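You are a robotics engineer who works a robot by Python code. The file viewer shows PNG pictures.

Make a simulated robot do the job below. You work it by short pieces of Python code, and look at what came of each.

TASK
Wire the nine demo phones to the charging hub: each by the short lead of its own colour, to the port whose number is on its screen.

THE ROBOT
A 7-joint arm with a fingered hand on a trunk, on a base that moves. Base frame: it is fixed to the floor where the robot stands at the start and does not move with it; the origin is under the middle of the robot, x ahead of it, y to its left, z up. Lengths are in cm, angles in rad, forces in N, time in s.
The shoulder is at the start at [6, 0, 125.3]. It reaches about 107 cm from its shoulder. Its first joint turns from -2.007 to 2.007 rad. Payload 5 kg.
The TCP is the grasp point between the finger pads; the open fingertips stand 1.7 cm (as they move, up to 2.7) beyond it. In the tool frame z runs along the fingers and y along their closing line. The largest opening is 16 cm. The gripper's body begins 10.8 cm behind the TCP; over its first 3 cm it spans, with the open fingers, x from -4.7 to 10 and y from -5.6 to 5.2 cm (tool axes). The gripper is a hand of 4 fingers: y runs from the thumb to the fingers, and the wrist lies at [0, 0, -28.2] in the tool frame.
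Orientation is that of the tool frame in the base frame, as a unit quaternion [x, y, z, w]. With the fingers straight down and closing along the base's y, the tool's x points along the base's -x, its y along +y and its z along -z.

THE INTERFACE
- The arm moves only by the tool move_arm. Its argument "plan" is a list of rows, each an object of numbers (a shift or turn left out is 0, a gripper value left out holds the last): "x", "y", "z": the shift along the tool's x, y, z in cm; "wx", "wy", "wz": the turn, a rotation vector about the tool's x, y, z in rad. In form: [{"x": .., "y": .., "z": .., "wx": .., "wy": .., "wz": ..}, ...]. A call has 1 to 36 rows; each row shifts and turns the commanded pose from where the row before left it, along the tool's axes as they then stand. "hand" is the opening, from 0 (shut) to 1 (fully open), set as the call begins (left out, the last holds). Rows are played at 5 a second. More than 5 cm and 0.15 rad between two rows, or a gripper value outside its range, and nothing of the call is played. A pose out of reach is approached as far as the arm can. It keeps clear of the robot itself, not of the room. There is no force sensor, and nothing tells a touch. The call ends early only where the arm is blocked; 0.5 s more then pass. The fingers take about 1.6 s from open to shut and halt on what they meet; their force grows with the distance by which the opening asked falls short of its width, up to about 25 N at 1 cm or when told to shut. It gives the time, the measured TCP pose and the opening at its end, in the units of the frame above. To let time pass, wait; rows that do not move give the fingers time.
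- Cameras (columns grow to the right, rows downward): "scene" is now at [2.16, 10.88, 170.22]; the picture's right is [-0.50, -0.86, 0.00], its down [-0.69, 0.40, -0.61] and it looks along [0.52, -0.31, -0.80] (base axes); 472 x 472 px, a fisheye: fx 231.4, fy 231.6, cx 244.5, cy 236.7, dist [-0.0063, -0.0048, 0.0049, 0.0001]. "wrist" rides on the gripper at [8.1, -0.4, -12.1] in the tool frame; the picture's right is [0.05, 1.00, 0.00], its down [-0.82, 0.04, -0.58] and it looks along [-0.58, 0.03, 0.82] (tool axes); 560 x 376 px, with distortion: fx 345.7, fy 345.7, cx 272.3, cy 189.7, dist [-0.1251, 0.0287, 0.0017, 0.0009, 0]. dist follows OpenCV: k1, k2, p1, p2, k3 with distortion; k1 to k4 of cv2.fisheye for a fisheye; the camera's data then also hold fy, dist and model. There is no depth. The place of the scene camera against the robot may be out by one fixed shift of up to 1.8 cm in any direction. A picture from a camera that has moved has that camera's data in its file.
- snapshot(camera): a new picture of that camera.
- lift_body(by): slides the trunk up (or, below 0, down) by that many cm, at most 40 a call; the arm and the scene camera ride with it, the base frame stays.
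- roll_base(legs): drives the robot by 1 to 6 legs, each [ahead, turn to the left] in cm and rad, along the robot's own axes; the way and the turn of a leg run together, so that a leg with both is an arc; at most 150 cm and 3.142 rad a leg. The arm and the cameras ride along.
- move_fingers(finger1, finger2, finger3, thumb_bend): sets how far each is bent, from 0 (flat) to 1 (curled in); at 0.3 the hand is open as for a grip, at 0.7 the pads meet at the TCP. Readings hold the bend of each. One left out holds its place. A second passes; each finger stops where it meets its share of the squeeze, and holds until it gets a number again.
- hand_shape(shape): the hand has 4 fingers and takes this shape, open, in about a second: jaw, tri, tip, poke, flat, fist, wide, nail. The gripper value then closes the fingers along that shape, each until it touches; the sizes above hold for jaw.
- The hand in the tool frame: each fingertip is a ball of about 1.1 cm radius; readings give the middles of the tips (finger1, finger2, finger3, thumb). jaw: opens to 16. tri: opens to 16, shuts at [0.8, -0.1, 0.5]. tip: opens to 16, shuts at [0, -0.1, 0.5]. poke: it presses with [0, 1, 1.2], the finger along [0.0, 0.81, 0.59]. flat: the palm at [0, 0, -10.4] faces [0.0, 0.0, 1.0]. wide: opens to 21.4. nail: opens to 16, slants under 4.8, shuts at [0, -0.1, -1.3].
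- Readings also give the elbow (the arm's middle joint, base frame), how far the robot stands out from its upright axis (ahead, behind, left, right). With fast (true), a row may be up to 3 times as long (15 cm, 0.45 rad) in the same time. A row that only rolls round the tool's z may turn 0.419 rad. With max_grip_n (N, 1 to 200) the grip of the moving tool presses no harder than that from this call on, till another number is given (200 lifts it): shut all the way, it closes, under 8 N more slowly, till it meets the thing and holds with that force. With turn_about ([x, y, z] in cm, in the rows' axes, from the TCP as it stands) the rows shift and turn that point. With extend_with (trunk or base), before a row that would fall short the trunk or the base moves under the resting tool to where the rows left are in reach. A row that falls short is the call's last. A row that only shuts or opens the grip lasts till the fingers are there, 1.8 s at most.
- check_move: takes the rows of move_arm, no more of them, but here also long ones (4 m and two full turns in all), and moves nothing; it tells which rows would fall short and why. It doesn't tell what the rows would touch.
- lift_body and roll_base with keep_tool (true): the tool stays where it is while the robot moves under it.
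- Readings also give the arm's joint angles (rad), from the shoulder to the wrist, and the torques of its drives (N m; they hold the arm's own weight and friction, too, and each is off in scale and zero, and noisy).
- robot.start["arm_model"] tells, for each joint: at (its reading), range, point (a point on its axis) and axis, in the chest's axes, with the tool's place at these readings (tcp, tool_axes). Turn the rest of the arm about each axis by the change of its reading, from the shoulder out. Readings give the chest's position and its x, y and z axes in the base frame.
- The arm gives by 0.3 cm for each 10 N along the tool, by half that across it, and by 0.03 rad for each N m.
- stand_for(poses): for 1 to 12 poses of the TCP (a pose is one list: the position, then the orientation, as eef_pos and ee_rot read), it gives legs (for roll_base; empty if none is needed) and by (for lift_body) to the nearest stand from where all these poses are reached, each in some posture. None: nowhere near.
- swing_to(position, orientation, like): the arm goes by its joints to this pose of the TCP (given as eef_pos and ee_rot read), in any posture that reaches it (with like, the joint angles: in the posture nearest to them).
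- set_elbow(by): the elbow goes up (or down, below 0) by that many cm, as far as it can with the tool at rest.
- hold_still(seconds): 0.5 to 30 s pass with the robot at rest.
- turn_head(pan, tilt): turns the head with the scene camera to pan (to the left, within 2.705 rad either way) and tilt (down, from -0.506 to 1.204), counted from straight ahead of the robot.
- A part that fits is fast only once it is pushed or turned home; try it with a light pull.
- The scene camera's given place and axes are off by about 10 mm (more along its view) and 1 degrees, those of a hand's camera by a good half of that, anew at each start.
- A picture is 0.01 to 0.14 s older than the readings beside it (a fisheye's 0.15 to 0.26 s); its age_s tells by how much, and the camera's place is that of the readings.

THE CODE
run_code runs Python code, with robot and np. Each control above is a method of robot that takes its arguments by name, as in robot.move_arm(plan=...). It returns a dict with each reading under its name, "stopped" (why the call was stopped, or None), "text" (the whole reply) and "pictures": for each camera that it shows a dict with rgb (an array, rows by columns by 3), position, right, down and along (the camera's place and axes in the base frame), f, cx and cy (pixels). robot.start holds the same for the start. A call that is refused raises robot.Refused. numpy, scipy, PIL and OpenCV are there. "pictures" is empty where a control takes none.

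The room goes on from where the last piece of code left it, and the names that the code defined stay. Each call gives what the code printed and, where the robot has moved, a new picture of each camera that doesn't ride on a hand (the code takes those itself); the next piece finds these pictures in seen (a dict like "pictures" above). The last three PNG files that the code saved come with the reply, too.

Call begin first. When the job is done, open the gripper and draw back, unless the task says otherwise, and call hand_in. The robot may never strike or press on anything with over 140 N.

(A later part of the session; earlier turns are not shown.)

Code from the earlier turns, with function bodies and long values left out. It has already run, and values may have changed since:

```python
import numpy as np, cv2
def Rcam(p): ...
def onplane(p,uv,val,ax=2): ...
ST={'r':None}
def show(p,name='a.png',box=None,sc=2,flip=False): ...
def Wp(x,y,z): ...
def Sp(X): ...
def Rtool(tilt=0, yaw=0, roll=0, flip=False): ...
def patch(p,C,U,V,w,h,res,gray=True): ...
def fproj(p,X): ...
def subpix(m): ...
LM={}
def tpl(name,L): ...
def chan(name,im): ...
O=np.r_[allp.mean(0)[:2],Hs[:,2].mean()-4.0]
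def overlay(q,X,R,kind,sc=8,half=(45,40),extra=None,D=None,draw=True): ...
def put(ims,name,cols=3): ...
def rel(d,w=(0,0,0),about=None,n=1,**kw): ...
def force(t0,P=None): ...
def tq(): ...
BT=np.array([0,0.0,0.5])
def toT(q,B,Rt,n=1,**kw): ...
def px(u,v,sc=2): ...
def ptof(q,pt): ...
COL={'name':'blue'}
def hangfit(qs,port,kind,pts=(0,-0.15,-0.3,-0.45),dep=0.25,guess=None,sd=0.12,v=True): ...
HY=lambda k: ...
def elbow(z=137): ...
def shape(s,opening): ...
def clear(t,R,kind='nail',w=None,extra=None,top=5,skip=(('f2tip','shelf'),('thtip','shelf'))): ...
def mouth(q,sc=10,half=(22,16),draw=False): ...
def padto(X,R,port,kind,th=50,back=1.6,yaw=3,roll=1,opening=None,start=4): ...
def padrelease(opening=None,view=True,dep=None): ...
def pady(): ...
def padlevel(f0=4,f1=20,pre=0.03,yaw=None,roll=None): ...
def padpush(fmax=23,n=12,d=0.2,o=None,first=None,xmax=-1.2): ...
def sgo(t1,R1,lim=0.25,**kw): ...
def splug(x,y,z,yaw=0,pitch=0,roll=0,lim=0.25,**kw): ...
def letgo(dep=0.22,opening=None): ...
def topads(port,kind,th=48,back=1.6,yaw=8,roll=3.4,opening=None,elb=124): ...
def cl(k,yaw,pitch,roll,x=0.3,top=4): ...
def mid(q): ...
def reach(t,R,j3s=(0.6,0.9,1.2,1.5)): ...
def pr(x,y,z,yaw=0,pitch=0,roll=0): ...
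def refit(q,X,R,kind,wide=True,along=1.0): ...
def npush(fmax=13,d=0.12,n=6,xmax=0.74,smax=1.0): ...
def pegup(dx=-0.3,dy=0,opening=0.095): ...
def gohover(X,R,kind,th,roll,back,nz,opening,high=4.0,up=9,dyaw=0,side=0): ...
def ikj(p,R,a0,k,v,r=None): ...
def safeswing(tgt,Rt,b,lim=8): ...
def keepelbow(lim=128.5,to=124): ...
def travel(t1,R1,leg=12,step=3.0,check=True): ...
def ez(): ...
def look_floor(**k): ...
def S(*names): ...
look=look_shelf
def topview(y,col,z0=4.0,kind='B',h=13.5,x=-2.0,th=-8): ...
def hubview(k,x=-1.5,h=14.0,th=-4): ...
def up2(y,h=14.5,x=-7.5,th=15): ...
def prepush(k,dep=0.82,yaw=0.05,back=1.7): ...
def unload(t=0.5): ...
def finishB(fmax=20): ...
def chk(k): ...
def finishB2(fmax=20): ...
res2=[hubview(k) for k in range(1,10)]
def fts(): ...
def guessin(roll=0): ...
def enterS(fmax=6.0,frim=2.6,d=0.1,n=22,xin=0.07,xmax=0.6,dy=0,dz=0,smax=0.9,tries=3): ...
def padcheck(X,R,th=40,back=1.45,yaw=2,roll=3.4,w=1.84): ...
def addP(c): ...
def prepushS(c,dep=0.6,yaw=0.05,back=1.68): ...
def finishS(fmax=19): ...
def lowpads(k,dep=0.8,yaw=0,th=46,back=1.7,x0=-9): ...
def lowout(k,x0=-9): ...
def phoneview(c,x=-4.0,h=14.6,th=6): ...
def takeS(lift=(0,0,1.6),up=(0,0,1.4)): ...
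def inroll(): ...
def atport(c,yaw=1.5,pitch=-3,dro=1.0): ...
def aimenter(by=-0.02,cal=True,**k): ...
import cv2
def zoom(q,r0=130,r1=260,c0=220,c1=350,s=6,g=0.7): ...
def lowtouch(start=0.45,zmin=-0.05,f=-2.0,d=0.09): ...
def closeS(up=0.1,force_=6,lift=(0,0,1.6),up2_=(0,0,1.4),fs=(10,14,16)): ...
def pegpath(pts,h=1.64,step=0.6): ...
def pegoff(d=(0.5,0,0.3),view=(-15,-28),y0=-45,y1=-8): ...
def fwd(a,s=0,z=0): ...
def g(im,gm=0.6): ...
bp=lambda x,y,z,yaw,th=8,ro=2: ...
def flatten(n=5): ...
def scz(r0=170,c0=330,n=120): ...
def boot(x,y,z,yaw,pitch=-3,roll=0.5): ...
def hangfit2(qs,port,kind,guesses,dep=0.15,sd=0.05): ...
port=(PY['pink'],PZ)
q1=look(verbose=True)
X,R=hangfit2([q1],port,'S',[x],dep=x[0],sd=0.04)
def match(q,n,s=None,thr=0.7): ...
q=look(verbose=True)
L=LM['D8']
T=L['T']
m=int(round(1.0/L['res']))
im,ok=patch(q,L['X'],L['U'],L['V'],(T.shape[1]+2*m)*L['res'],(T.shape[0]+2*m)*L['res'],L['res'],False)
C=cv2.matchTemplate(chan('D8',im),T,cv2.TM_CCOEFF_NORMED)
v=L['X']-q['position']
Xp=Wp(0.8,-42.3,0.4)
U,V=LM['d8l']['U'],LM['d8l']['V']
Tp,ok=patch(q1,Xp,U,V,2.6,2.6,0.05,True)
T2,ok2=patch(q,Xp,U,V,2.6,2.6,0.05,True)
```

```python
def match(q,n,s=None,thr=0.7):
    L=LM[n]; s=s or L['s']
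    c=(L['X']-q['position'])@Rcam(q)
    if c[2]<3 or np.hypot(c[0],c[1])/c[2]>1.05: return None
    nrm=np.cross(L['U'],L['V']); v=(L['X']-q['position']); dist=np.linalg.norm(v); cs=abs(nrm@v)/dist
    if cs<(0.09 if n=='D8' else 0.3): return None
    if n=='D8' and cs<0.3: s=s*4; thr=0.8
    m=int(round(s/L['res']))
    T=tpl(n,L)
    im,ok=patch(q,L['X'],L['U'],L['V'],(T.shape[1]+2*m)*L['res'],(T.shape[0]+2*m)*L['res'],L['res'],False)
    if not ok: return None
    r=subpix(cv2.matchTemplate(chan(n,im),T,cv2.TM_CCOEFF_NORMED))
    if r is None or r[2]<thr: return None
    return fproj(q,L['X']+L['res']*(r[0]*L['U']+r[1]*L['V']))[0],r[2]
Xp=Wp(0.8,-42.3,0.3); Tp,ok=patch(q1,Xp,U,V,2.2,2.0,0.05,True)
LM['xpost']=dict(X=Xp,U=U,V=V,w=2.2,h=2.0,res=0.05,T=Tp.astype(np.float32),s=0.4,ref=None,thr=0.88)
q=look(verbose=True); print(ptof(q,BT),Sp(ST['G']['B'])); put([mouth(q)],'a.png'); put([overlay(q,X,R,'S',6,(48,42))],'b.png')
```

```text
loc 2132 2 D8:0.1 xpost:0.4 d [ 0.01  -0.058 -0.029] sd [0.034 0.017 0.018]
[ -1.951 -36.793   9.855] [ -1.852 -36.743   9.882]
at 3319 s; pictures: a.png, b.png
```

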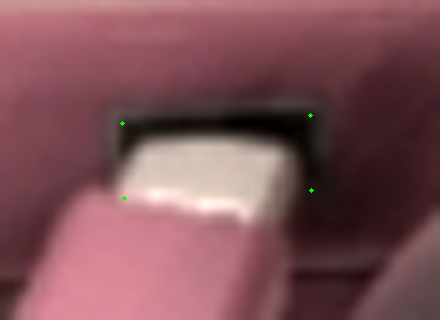

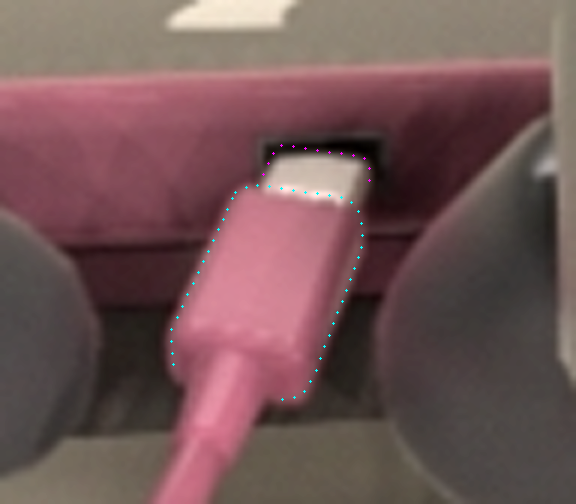

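```python
Rt=Rtool(np.radians(40),np.radians(-14),np.radians(3.4)); B=X-R[:,0]*1.6; ft=ST['r']['fingertips']; B=B-Rt[:,1]*((ft[1][1]+ft[3][1])/2+0.12)
print(clear(B-Rt@BT,Rt,'tip',2.0,top=5))
toT(q,B,Rt,n=2); q=look(verbose=True); print(ptof(q,BT),Sp(B)); put([overlay(q,X,R,'S',6,(48,42))],'a.png'); show(q,'b.png',flip=True)
```

```text
[(0.22, 'f2tip', 'phones'), (0.77, 'f2', 'phones'), (0.86, 'f2tip', 'upper'), (1.22, 'f1', 'phones'), (1.24, 'thtip', 'phones')]
loc 2133 2 D8:0.0 xpost:0.1 d [ 0.013 -0.062 -0.098] sd [0.029 0.015 0.017]
[ -1.716 -36.672   9.921] [ -1.829 -36.751   9.89 ]
at 3320 s; pictures: scene, a.png, b.png
```

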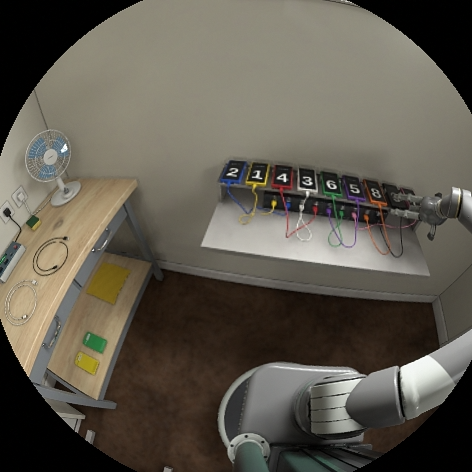

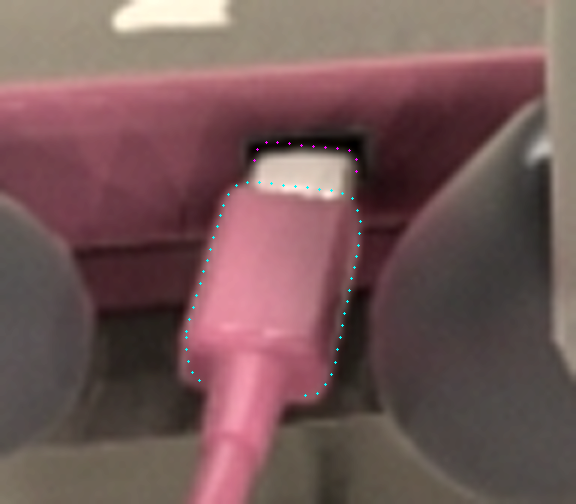

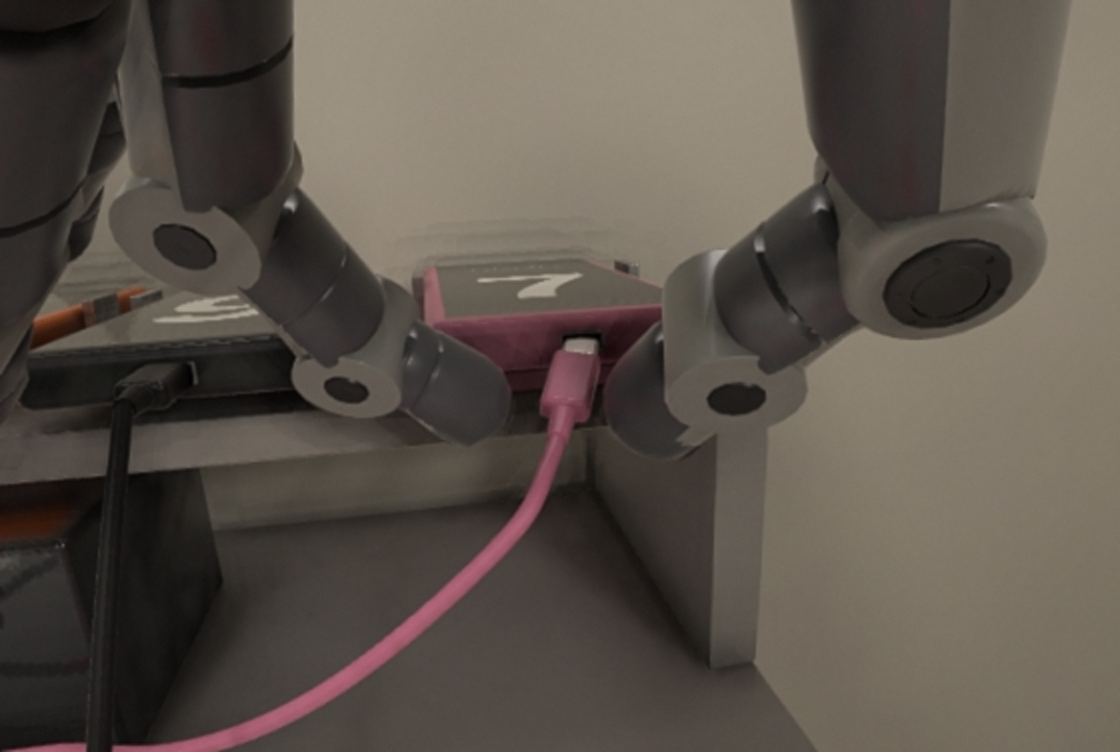

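```python
rel((-0.11,-0.06,-0.05)); q=look(); print(ptof(q,BT),q['nlm'])
o=padlevel(); put(o,'a.png'); q=look(verbose=True); show(q,'b.png',flip=True); print(ptof(q,BT))
```

```text
[ -1.872 -36.76    9.866] 2
shut [ -1.905 -36.788   9.872] 0.71 level [ -2.226 -37.571  10.709] 0.45 F [-3.1  3.9  4.7] [0.0, 0.69, 0.03, 0.68] 0.02
loc 2138 2 D8:0.0 xpost:0.0 d [ 0.017 -0.034 -0.019] sd [0.028 0.015 0.018]
[ -2.227 -37.571  10.709]
at 3325 s; pictures: scene, a.png, b.png
```

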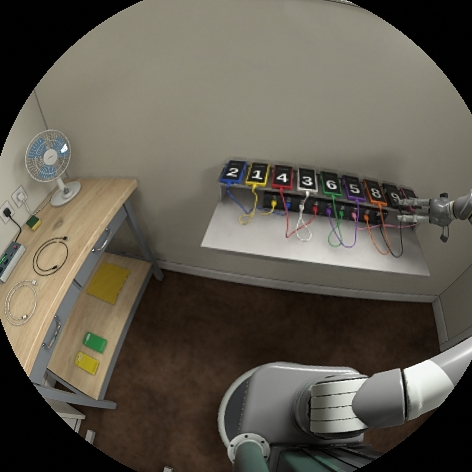

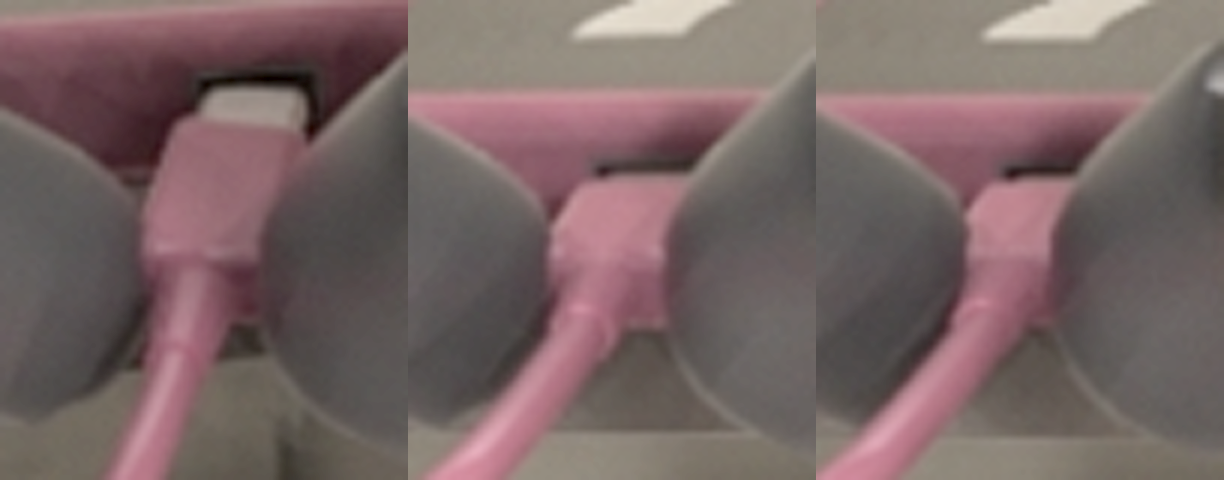

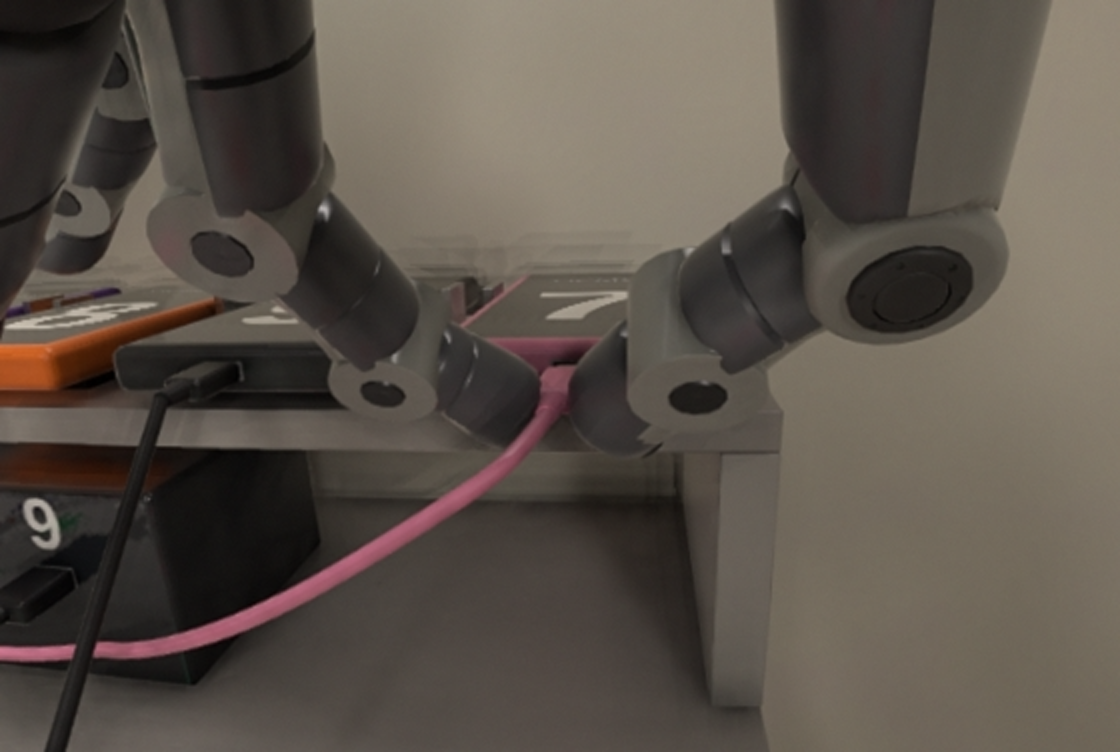

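```python
ST['t0']=tq(); o=padpush(fmax=18,o=[],xmax=-1.25,d=0.2); put(o[-8:],'c.png',cols=4); show(ST['q'],'b.png',flip=True)
```

```text
push lm 2 [ -2.113 -37.592  10.738] F [ 4.3 -1.   0.2] slip [ 0.2 -0.5  1. ] f3 2.55
 push lm 2 [ -2.041 -37.593  10.808] F [ 6.3 -1.1  0.7] slip [0.3 0.6 1. ] f3 2.58
 push lm 2 [ -1.926 -37.58   10.783] F [ 7.9 -0.8  0.8] slip [ 0.4 -0.   1. ] f3 2.5
 push lm 2 [ -1.817 -37.564  10.764] F [11.1 -0.6  0.2] slip [ 0.5 -0.1  1. ] f3 2.44
 push lm 2 [ -1.525 -37.592  10.718] F [ 9.  -1.4  1.4] slip [ 0.7 -0.7  1. ] f3 2.26
 push lm 2 [ -1.429 -37.619  10.708] F [13.6 -0.8  0. ] slip [ 0.8 -1.1  1. ] f3 2.23
 push lm 2 [ -1.409 -37.643  10.71 ] F [15.8 -2.3  2.4] slip [ 1.1 -1.2  1. ] f3 2.23
 push lm 2 [ -1.368 -37.684  10.686] F [20. -3.  3.] slip [ 1.5 -1.7  1. ] f3 2.39
at 3328 s; pictures: scene, c.png, b.png
```

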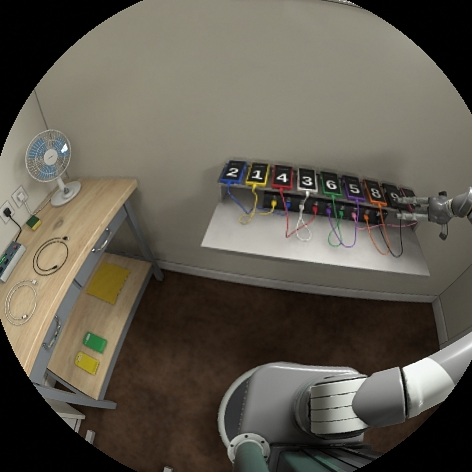

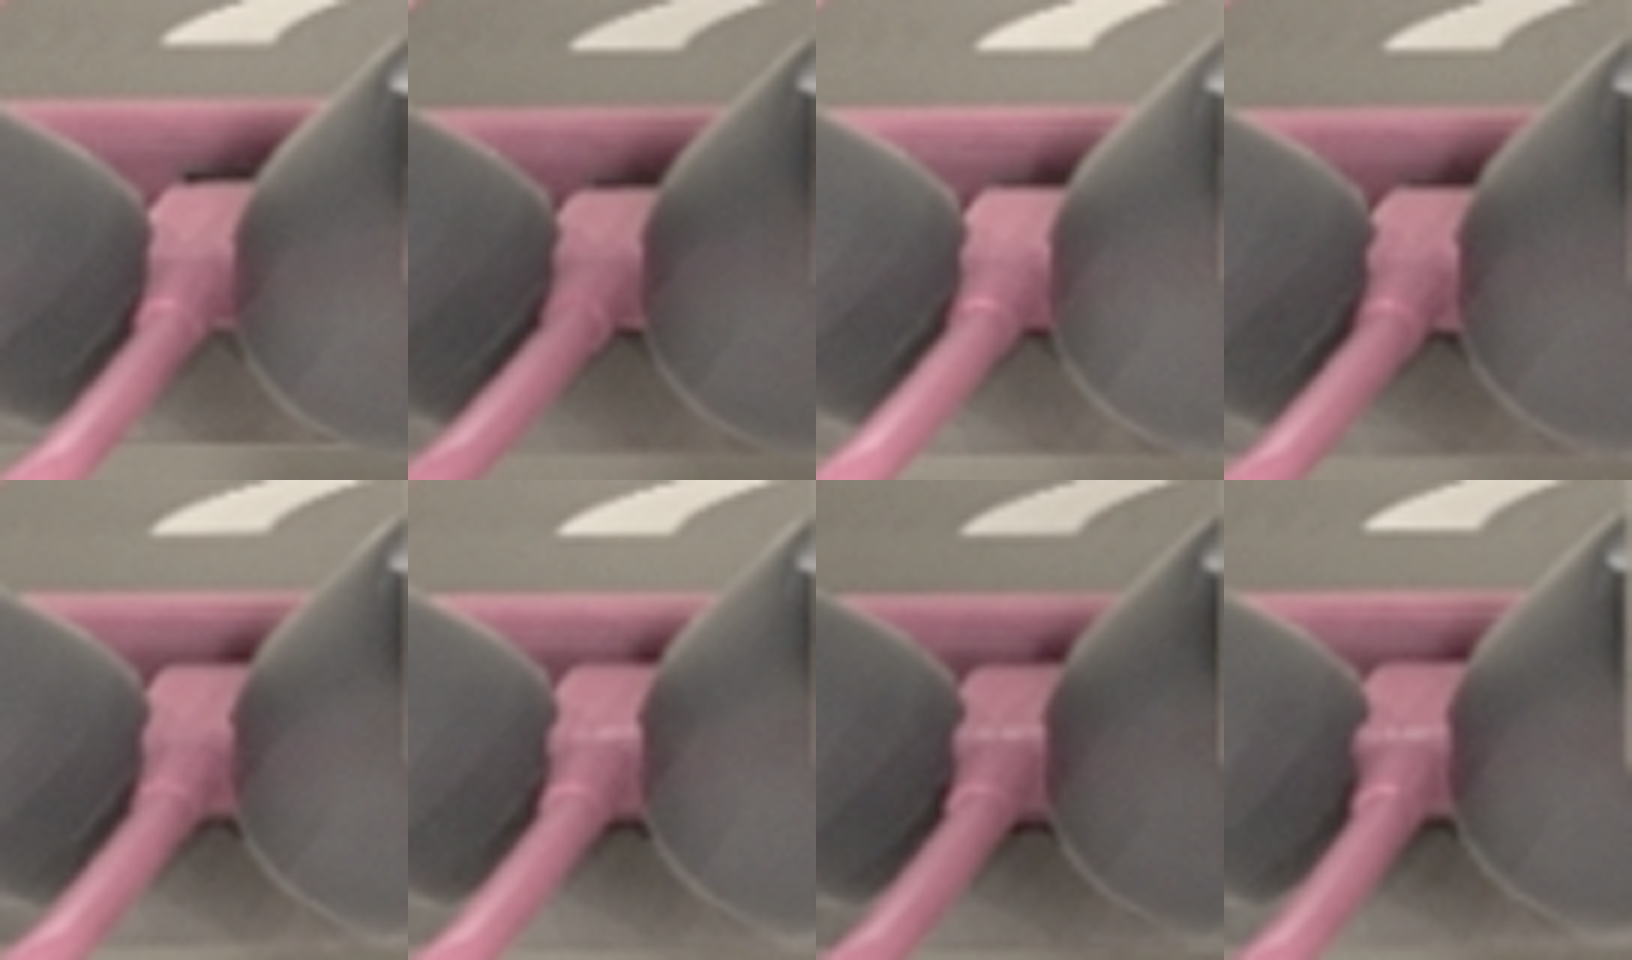

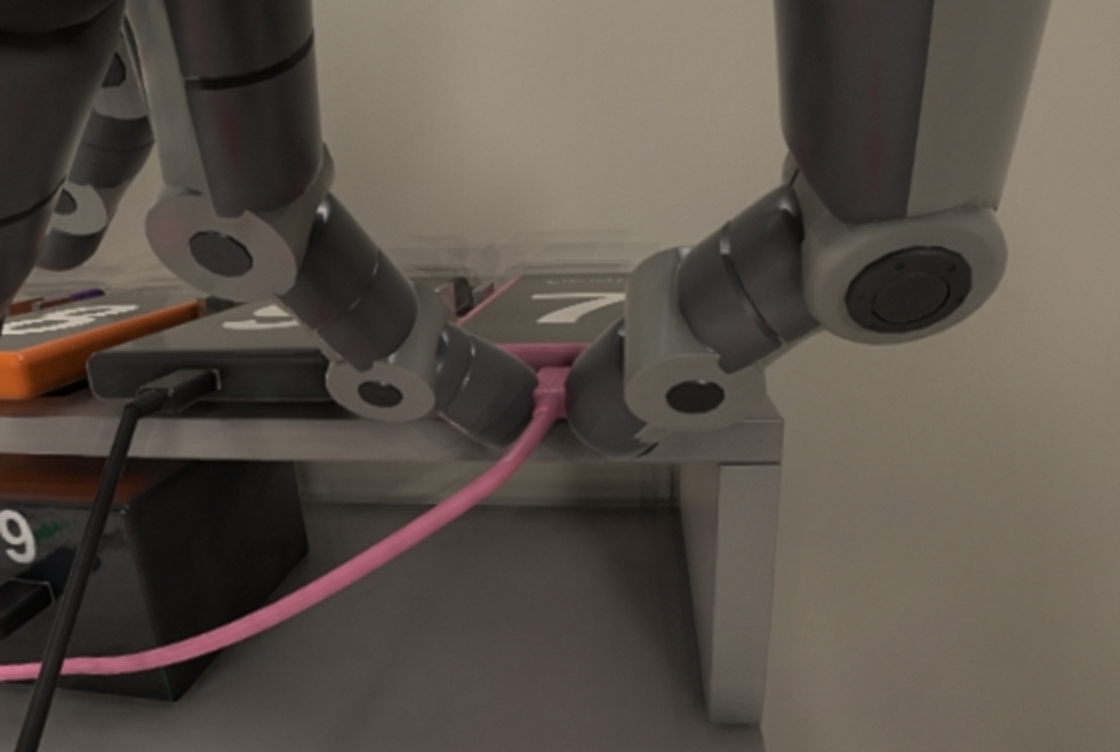

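```python
unload(); r_=padrelease(); addP('pink')
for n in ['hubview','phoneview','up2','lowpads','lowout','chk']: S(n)
```

```text
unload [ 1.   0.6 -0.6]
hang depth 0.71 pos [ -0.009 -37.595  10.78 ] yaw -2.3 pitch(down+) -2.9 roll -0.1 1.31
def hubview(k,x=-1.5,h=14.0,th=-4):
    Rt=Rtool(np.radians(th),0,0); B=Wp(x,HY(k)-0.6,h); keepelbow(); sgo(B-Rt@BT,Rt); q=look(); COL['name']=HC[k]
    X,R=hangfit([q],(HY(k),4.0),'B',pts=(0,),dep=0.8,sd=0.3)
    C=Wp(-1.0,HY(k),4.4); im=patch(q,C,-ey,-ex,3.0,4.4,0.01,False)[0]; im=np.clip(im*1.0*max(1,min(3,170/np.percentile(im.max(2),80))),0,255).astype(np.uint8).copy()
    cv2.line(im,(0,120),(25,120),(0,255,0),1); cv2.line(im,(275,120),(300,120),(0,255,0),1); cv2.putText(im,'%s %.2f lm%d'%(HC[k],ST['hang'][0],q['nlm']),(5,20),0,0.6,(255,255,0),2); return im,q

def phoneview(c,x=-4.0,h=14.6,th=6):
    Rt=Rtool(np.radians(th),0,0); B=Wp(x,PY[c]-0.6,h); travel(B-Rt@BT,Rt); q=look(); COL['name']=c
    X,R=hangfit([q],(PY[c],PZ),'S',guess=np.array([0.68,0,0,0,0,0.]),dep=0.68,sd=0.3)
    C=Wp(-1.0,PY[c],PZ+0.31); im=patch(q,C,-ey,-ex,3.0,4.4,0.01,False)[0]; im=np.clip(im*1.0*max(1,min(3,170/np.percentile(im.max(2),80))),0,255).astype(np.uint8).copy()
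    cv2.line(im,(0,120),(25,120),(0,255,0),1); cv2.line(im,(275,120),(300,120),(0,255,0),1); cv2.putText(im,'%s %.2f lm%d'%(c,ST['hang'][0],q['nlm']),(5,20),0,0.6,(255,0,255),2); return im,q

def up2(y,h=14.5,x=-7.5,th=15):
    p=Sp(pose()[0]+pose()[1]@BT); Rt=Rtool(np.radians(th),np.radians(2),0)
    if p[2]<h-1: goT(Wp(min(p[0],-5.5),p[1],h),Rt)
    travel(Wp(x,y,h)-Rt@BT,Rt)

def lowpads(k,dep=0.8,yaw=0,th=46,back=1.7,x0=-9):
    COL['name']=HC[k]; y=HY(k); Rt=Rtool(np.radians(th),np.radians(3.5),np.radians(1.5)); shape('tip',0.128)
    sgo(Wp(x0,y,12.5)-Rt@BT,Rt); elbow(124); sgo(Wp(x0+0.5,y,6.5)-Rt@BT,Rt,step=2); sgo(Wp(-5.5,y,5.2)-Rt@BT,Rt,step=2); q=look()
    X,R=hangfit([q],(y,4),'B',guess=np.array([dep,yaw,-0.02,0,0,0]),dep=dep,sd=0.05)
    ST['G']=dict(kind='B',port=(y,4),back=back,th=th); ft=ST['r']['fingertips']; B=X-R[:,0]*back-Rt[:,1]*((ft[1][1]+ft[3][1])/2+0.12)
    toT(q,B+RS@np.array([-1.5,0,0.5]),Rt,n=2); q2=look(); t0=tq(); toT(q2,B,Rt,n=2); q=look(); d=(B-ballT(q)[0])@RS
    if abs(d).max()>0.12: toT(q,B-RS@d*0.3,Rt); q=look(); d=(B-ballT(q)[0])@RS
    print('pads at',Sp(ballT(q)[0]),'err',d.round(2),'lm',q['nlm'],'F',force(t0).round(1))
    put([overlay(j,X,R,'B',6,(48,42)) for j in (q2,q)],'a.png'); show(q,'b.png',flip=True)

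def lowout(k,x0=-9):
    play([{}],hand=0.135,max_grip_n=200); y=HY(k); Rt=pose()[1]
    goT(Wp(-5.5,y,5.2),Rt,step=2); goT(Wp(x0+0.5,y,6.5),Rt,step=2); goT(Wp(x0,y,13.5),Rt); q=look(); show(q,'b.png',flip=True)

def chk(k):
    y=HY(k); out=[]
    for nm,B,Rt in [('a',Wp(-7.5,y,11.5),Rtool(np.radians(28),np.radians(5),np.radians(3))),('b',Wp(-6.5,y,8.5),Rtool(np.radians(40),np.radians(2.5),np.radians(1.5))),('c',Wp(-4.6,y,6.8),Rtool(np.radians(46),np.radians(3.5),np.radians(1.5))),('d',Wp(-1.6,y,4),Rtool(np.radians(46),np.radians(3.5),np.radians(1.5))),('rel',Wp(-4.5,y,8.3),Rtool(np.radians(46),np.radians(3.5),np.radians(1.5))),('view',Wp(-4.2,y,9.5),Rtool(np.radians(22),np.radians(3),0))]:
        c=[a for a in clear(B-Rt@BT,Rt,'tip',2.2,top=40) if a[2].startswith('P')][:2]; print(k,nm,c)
at 3335 s; pictures: scene, a.png, b.png
```

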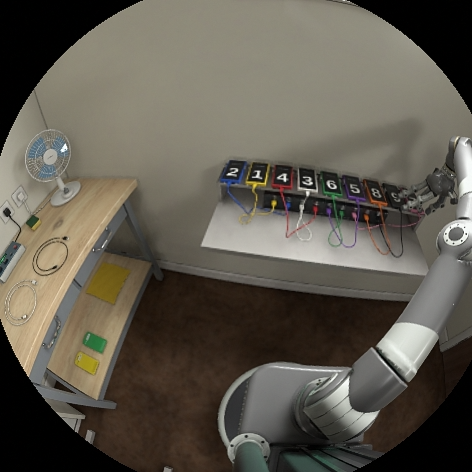

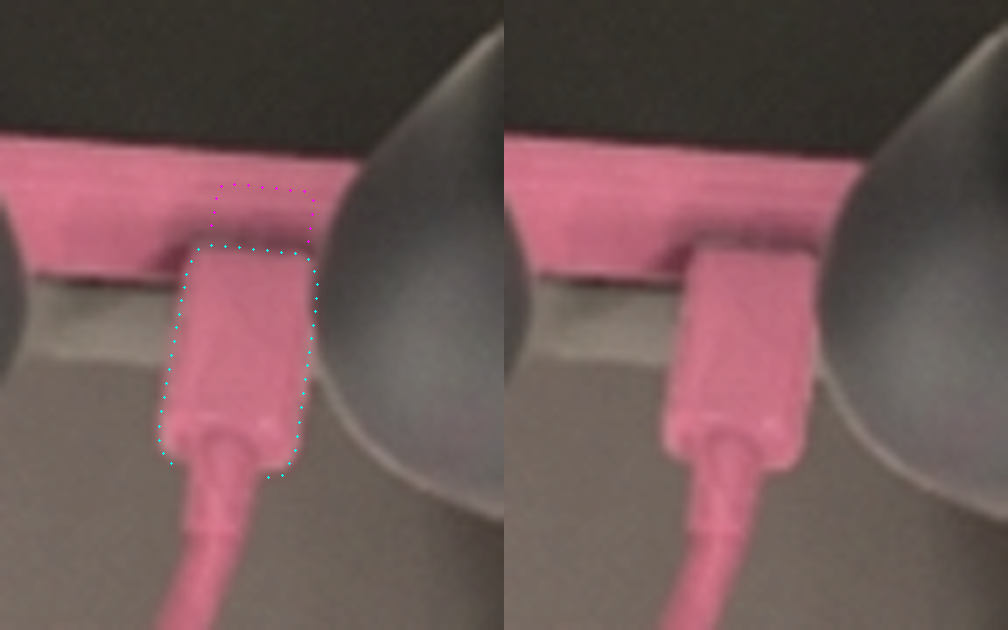

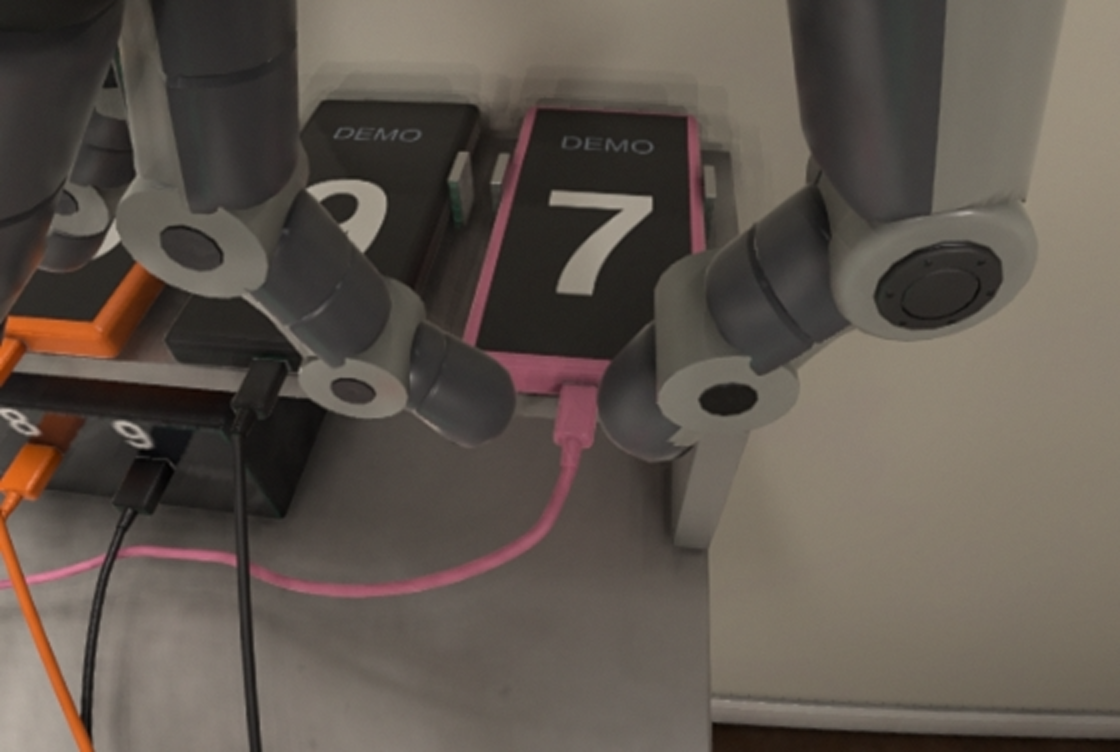

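```python
del LM['xpost']
up2(-30,h=15.5); shape('tip',0.3); up2(-22,h=15.5)
res3={}
for k in range(9,0,-1): res3[k]=hubview(k)
put([res3[k][0] for k in range(1,10)],'a.png',cols=5)
try: put([res2[k][0] for k in range(1,10)],'b.png',cols=5)
except Exception as e: print(type(res2),e)
```

```text
hang depth 1.01 pos [  0.099 -20.794   4.   ] yaw -0.0 pitch(down+) -21.0 roll -0.6 4.35
hang depth 0.88 pos [ -0.025 -15.589   4.017] yaw -0.3 pitch(down+) 7.2 roll -1.0 4.44
hang depth 0.94 pos [  0.028 -10.387   4.005] yaw -0.3 pitch(down+) 2.6 roll -1.2 3.95
hang depth 0.92 pos [ 0.015 -5.181  3.989] yaw -5.0 pitch(down+) -8.0 roll -0.2 4.44
hang depth 0.89 pos [-0.019  0.002  4.019] yaw 1.0 pitch(down+) 9.0 roll -0.8 3.23
hang depth 0.90 pos [-0.013  5.208  4.017] yaw 0.0 pitch(down+) 8.7 roll 0.3 4.41
hang depth 0.92 pos [ 0.014 10.408  4.002] yaw 0.2 pitch(down+) 1.0 roll 0.4 7.03
hang depth 0.89 pos [-0.015 15.608  4.021] yaw 0.5 pitch(down+) 10.4 roll 0.8 5.46
hang depth 0.92 pos [ 0.015 20.799  4.006] yaw 0.2 pitch(down+) 3.9 roll 0.8 4.5
<class 'list'> list index out of range
at 3348 s; pictures: scene, a.png
```

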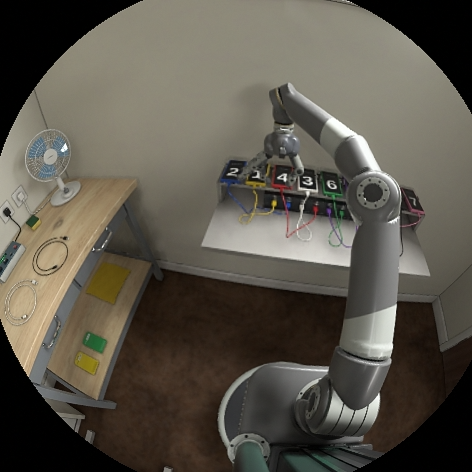

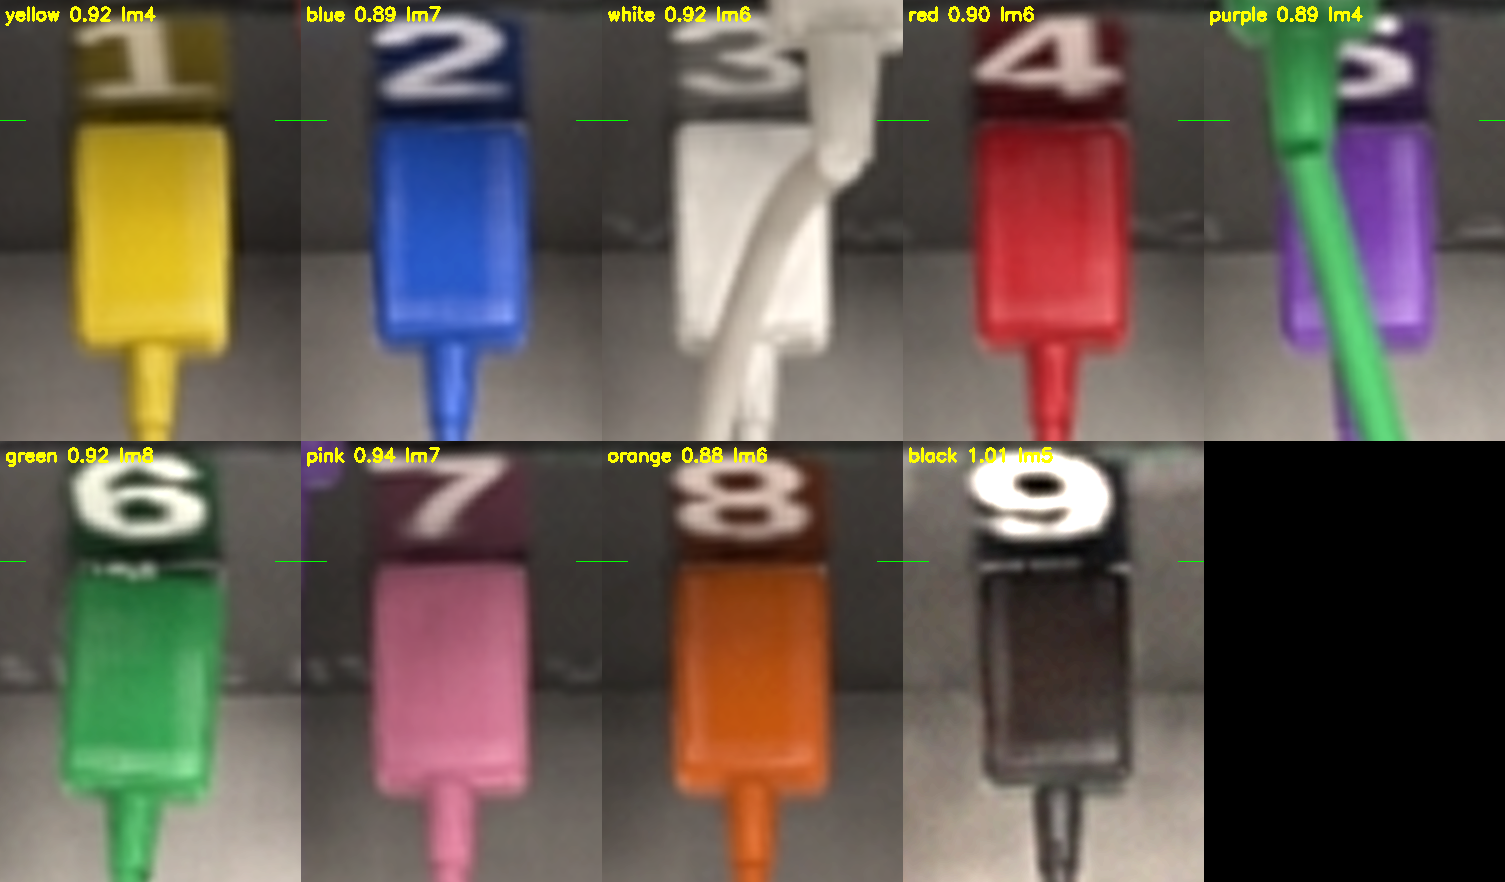

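```python
print(len(res2),[type(a) for a in res2][:2])
ims=[a[0] if isinstance(a,tuple) else a for a in res2]
put(ims+[res3[9][0]],'a.png',cols=5)
chk(6); show(res3[6][1],'b.png',flip=True)
```

```text
9 [<class 'tuple'>, <class 'tuple'>]
6 a [(3.29, 'thtip', 'Ppurpler'), (4.12, 'th', 'Ppurpler')]
6 b [(2.6, 'f3', 'Pwhiter'), (2.9, 'thtip', 'Ppurpler')]
6 c [(1.46, 'f3', 'Pwhiter'), (2.05, 'f3', 'Pwhite')]
6 d [(1.49, 'f3', 'Pgreenr'), (1.94, 'th', 'Ppurpler')]
6 rel [(1.33, 'thtip', 'Ppurpler'), (1.43, 'th', 'Ppurpler')]
6 view [(0.33, 'thtip', 'Ppurpler'), (0.4, 'th', 'Ppurpler')]
at 3348 s; pictures: a.png, b.png
```

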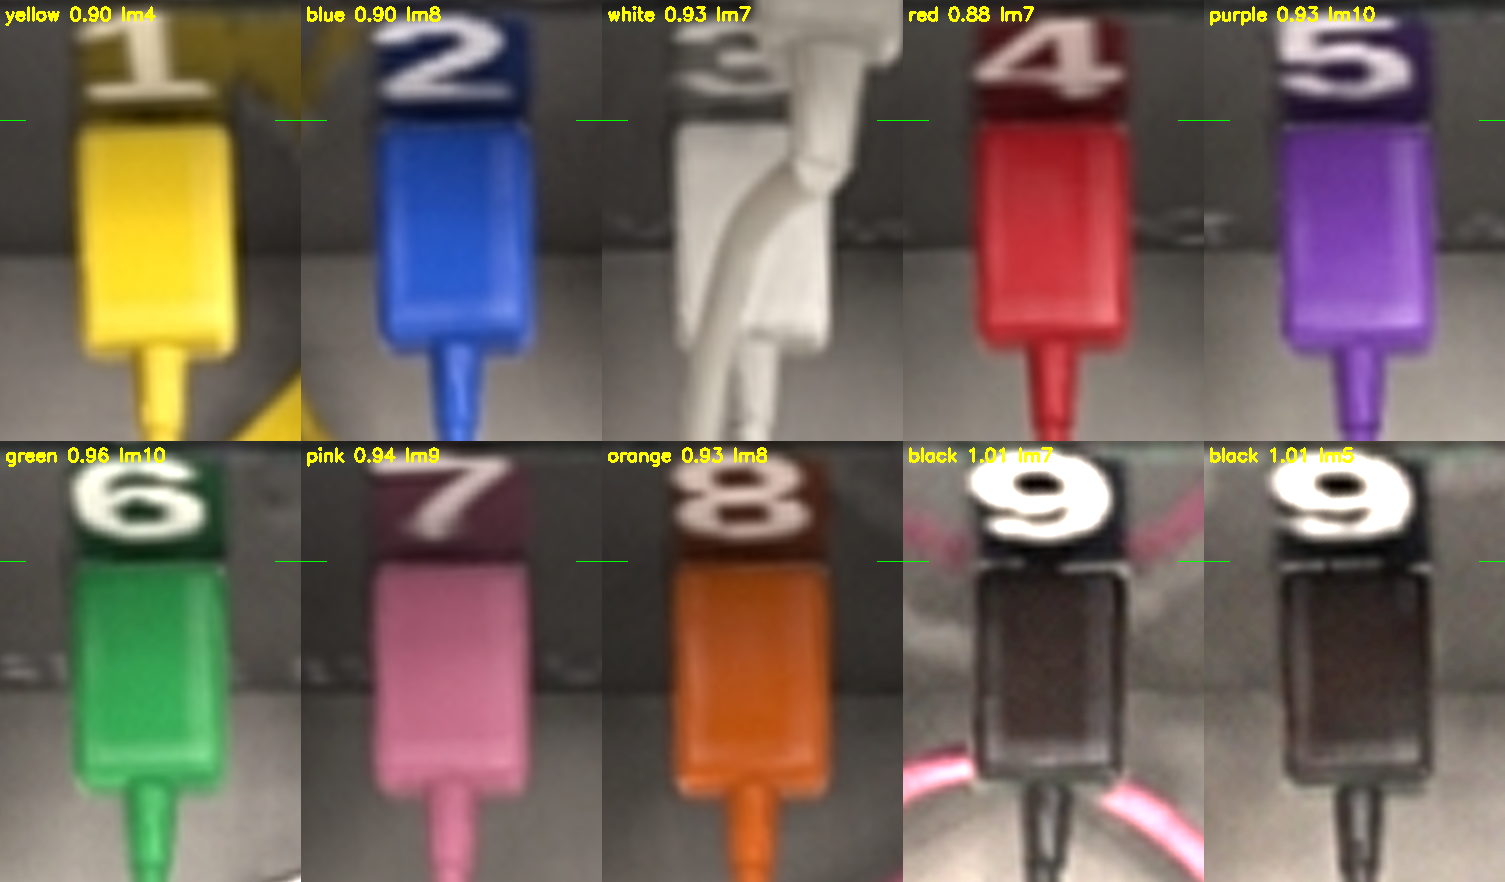

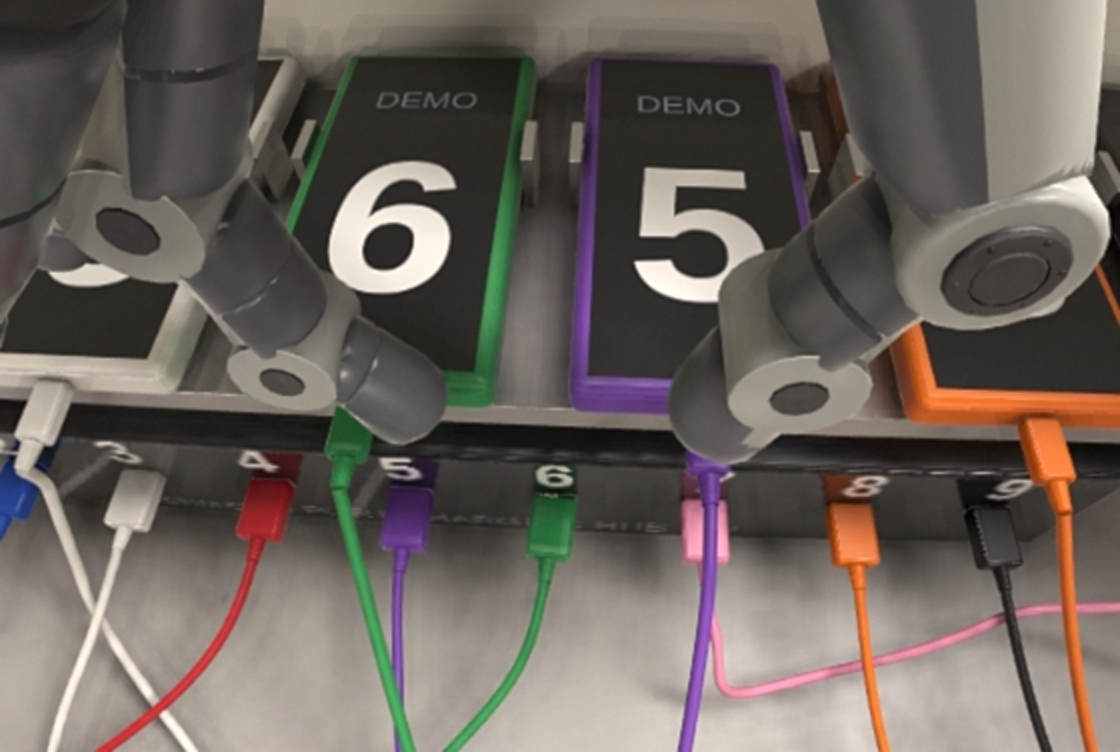

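```python
up2(-5.2,h=15.5,x=-9,th=20)
shape('tip',0.128); print(ST['r']['fingertips'])
y=HY(6); COL['name']='green'; Rt=Rtool(np.radians(46),np.radians(3.5),np.radians(1.5))
sgo(Wp(-9,y,13)-Rt@BT,Rt); elbow(124); q0=look()
sgo(Wp(-8.5,y,6.5)-Rt@BT,Rt,step=1.5); q=look(); print(ST['r']['fingertips'],ST['r']['joint angles'])
show(q0,'a.png',flip=True); show(q,'b.png',flip=True); scz(150,270)
```

```text
[[3.03, 12.31, -1.43], [-0.06, 1.56, 0.53], [-2.98, 12.09, -1.14], [0.04, -2.1, 0.26]]
goto err [ 0.07 -0.36  0.25] 0.005
[[3.03, 12.56, -1.5], [-0.01, 2.01, 0.63], [-3.0, 12.54, -1.5], [-0.02, -2.28, 0.36]] [1.504, 0.963, 1.669, 2.267, -1.963, 0.812, -0.682]
at 3357 s; pictures: scene, a.png, b.png, c.png
```

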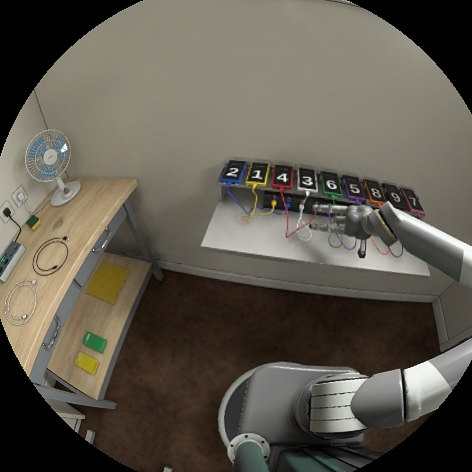

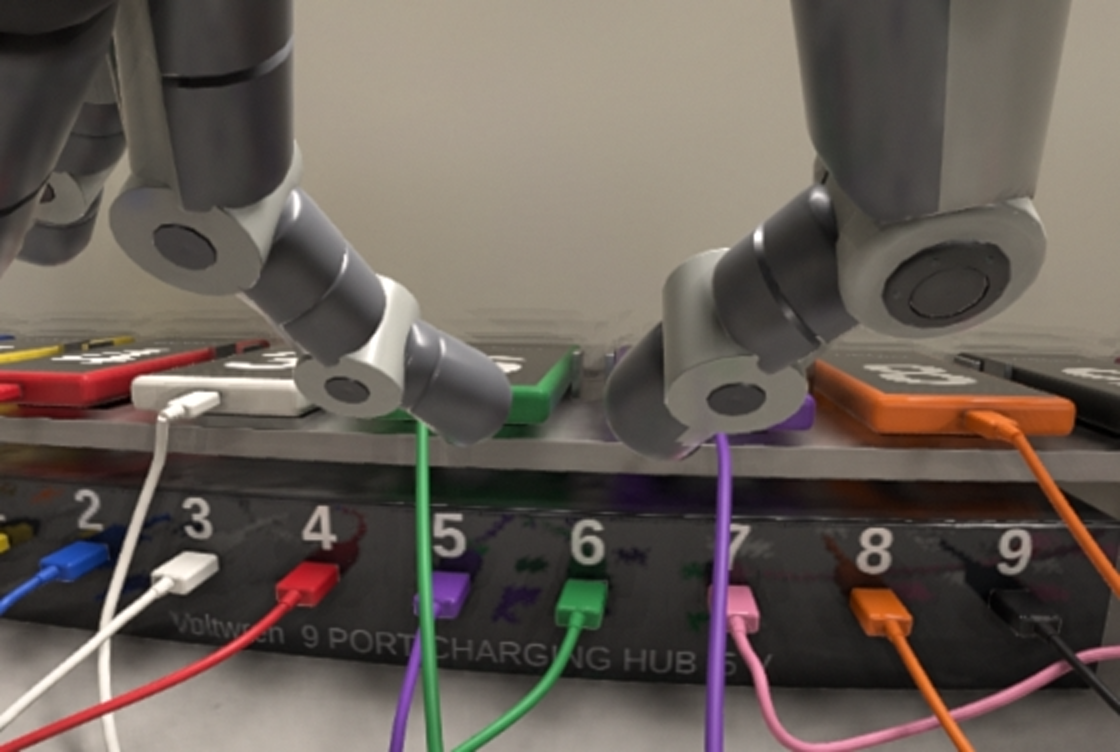

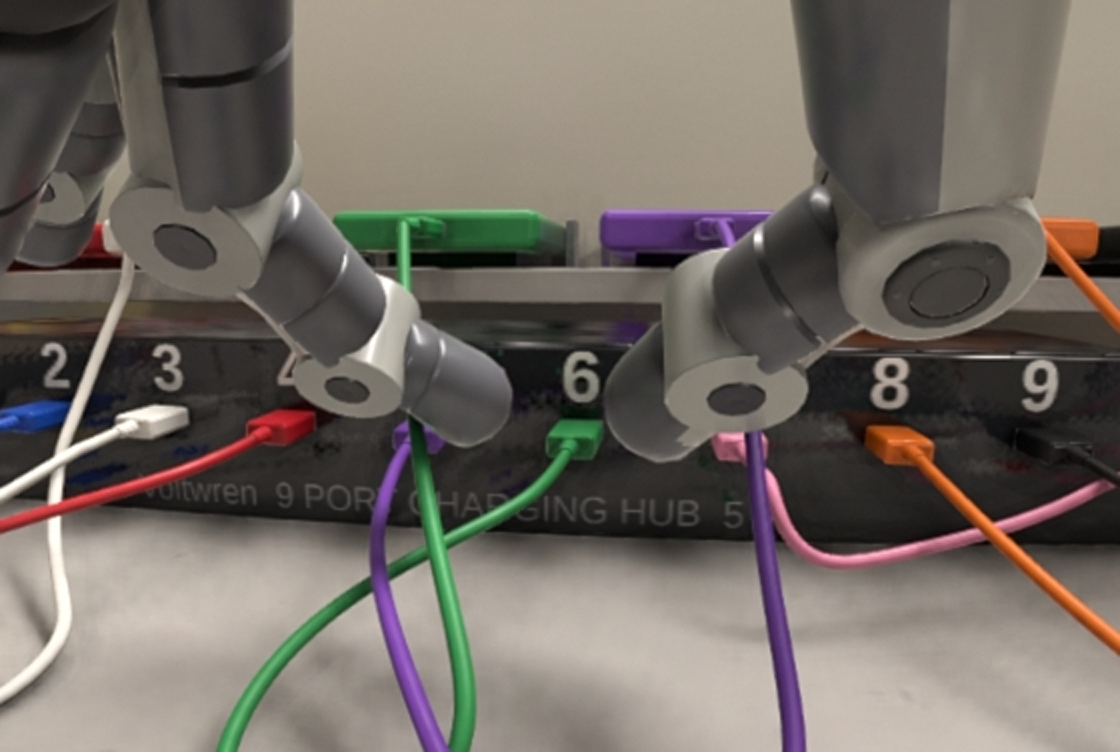

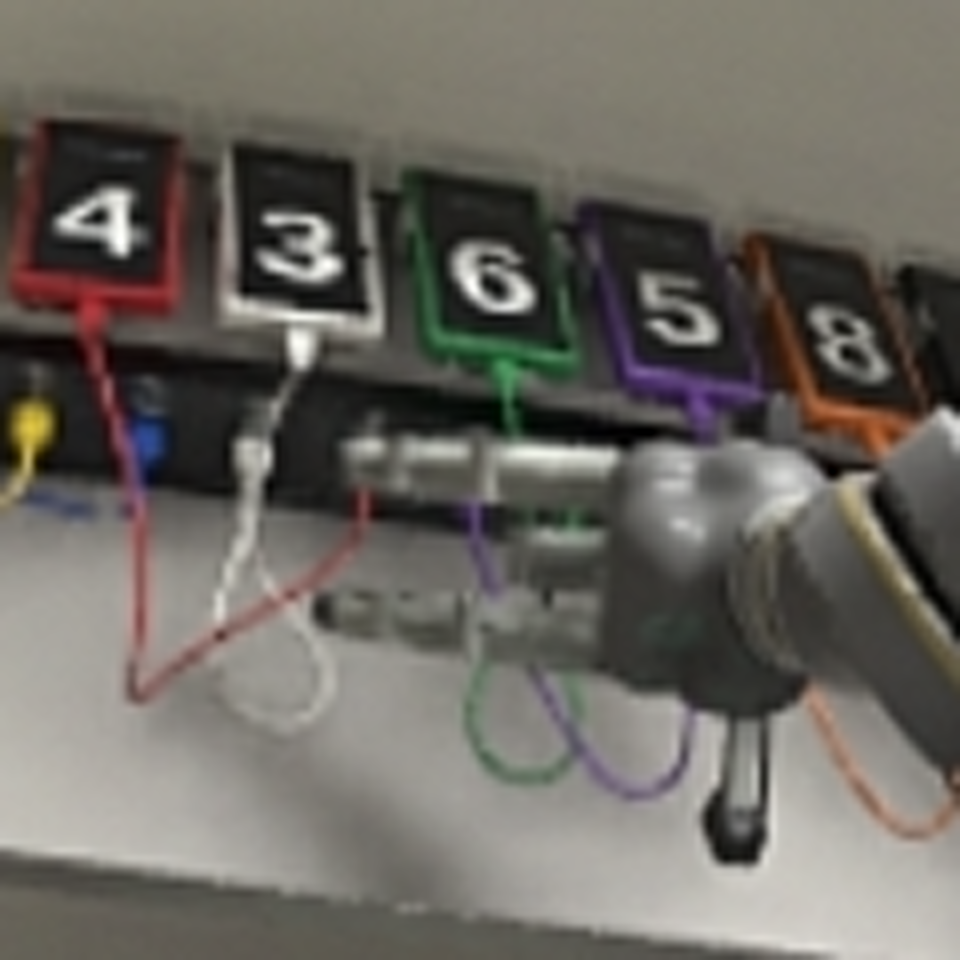

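```python
t0=tq(); sgo(Wp(-5.5,y,5.2)-Rt@BT,Rt,step=1.0); q=look(); print(force(t0).round(1),q['nlm'])
X,R=hangfit([q],(y,4),'B',guess=np.array([0.83,-0.07,-0.02,0,0,0]),dep=0.83,sd=0.05)
put([overlay(q,X,R,'B',6,(48,42))],'a.png'); show(q,'b.png',flip=True); scz(150,270)
```

```text
[-3.  -0.6  3.5] 10
hang depth 0.84 pos [-0.074 -5.176  4.007] yaw -5.3 pitch(down+) -1.5 roll 1.1 1.8
at 3358 s; pictures: scene, a.png, b.png, c.png
```

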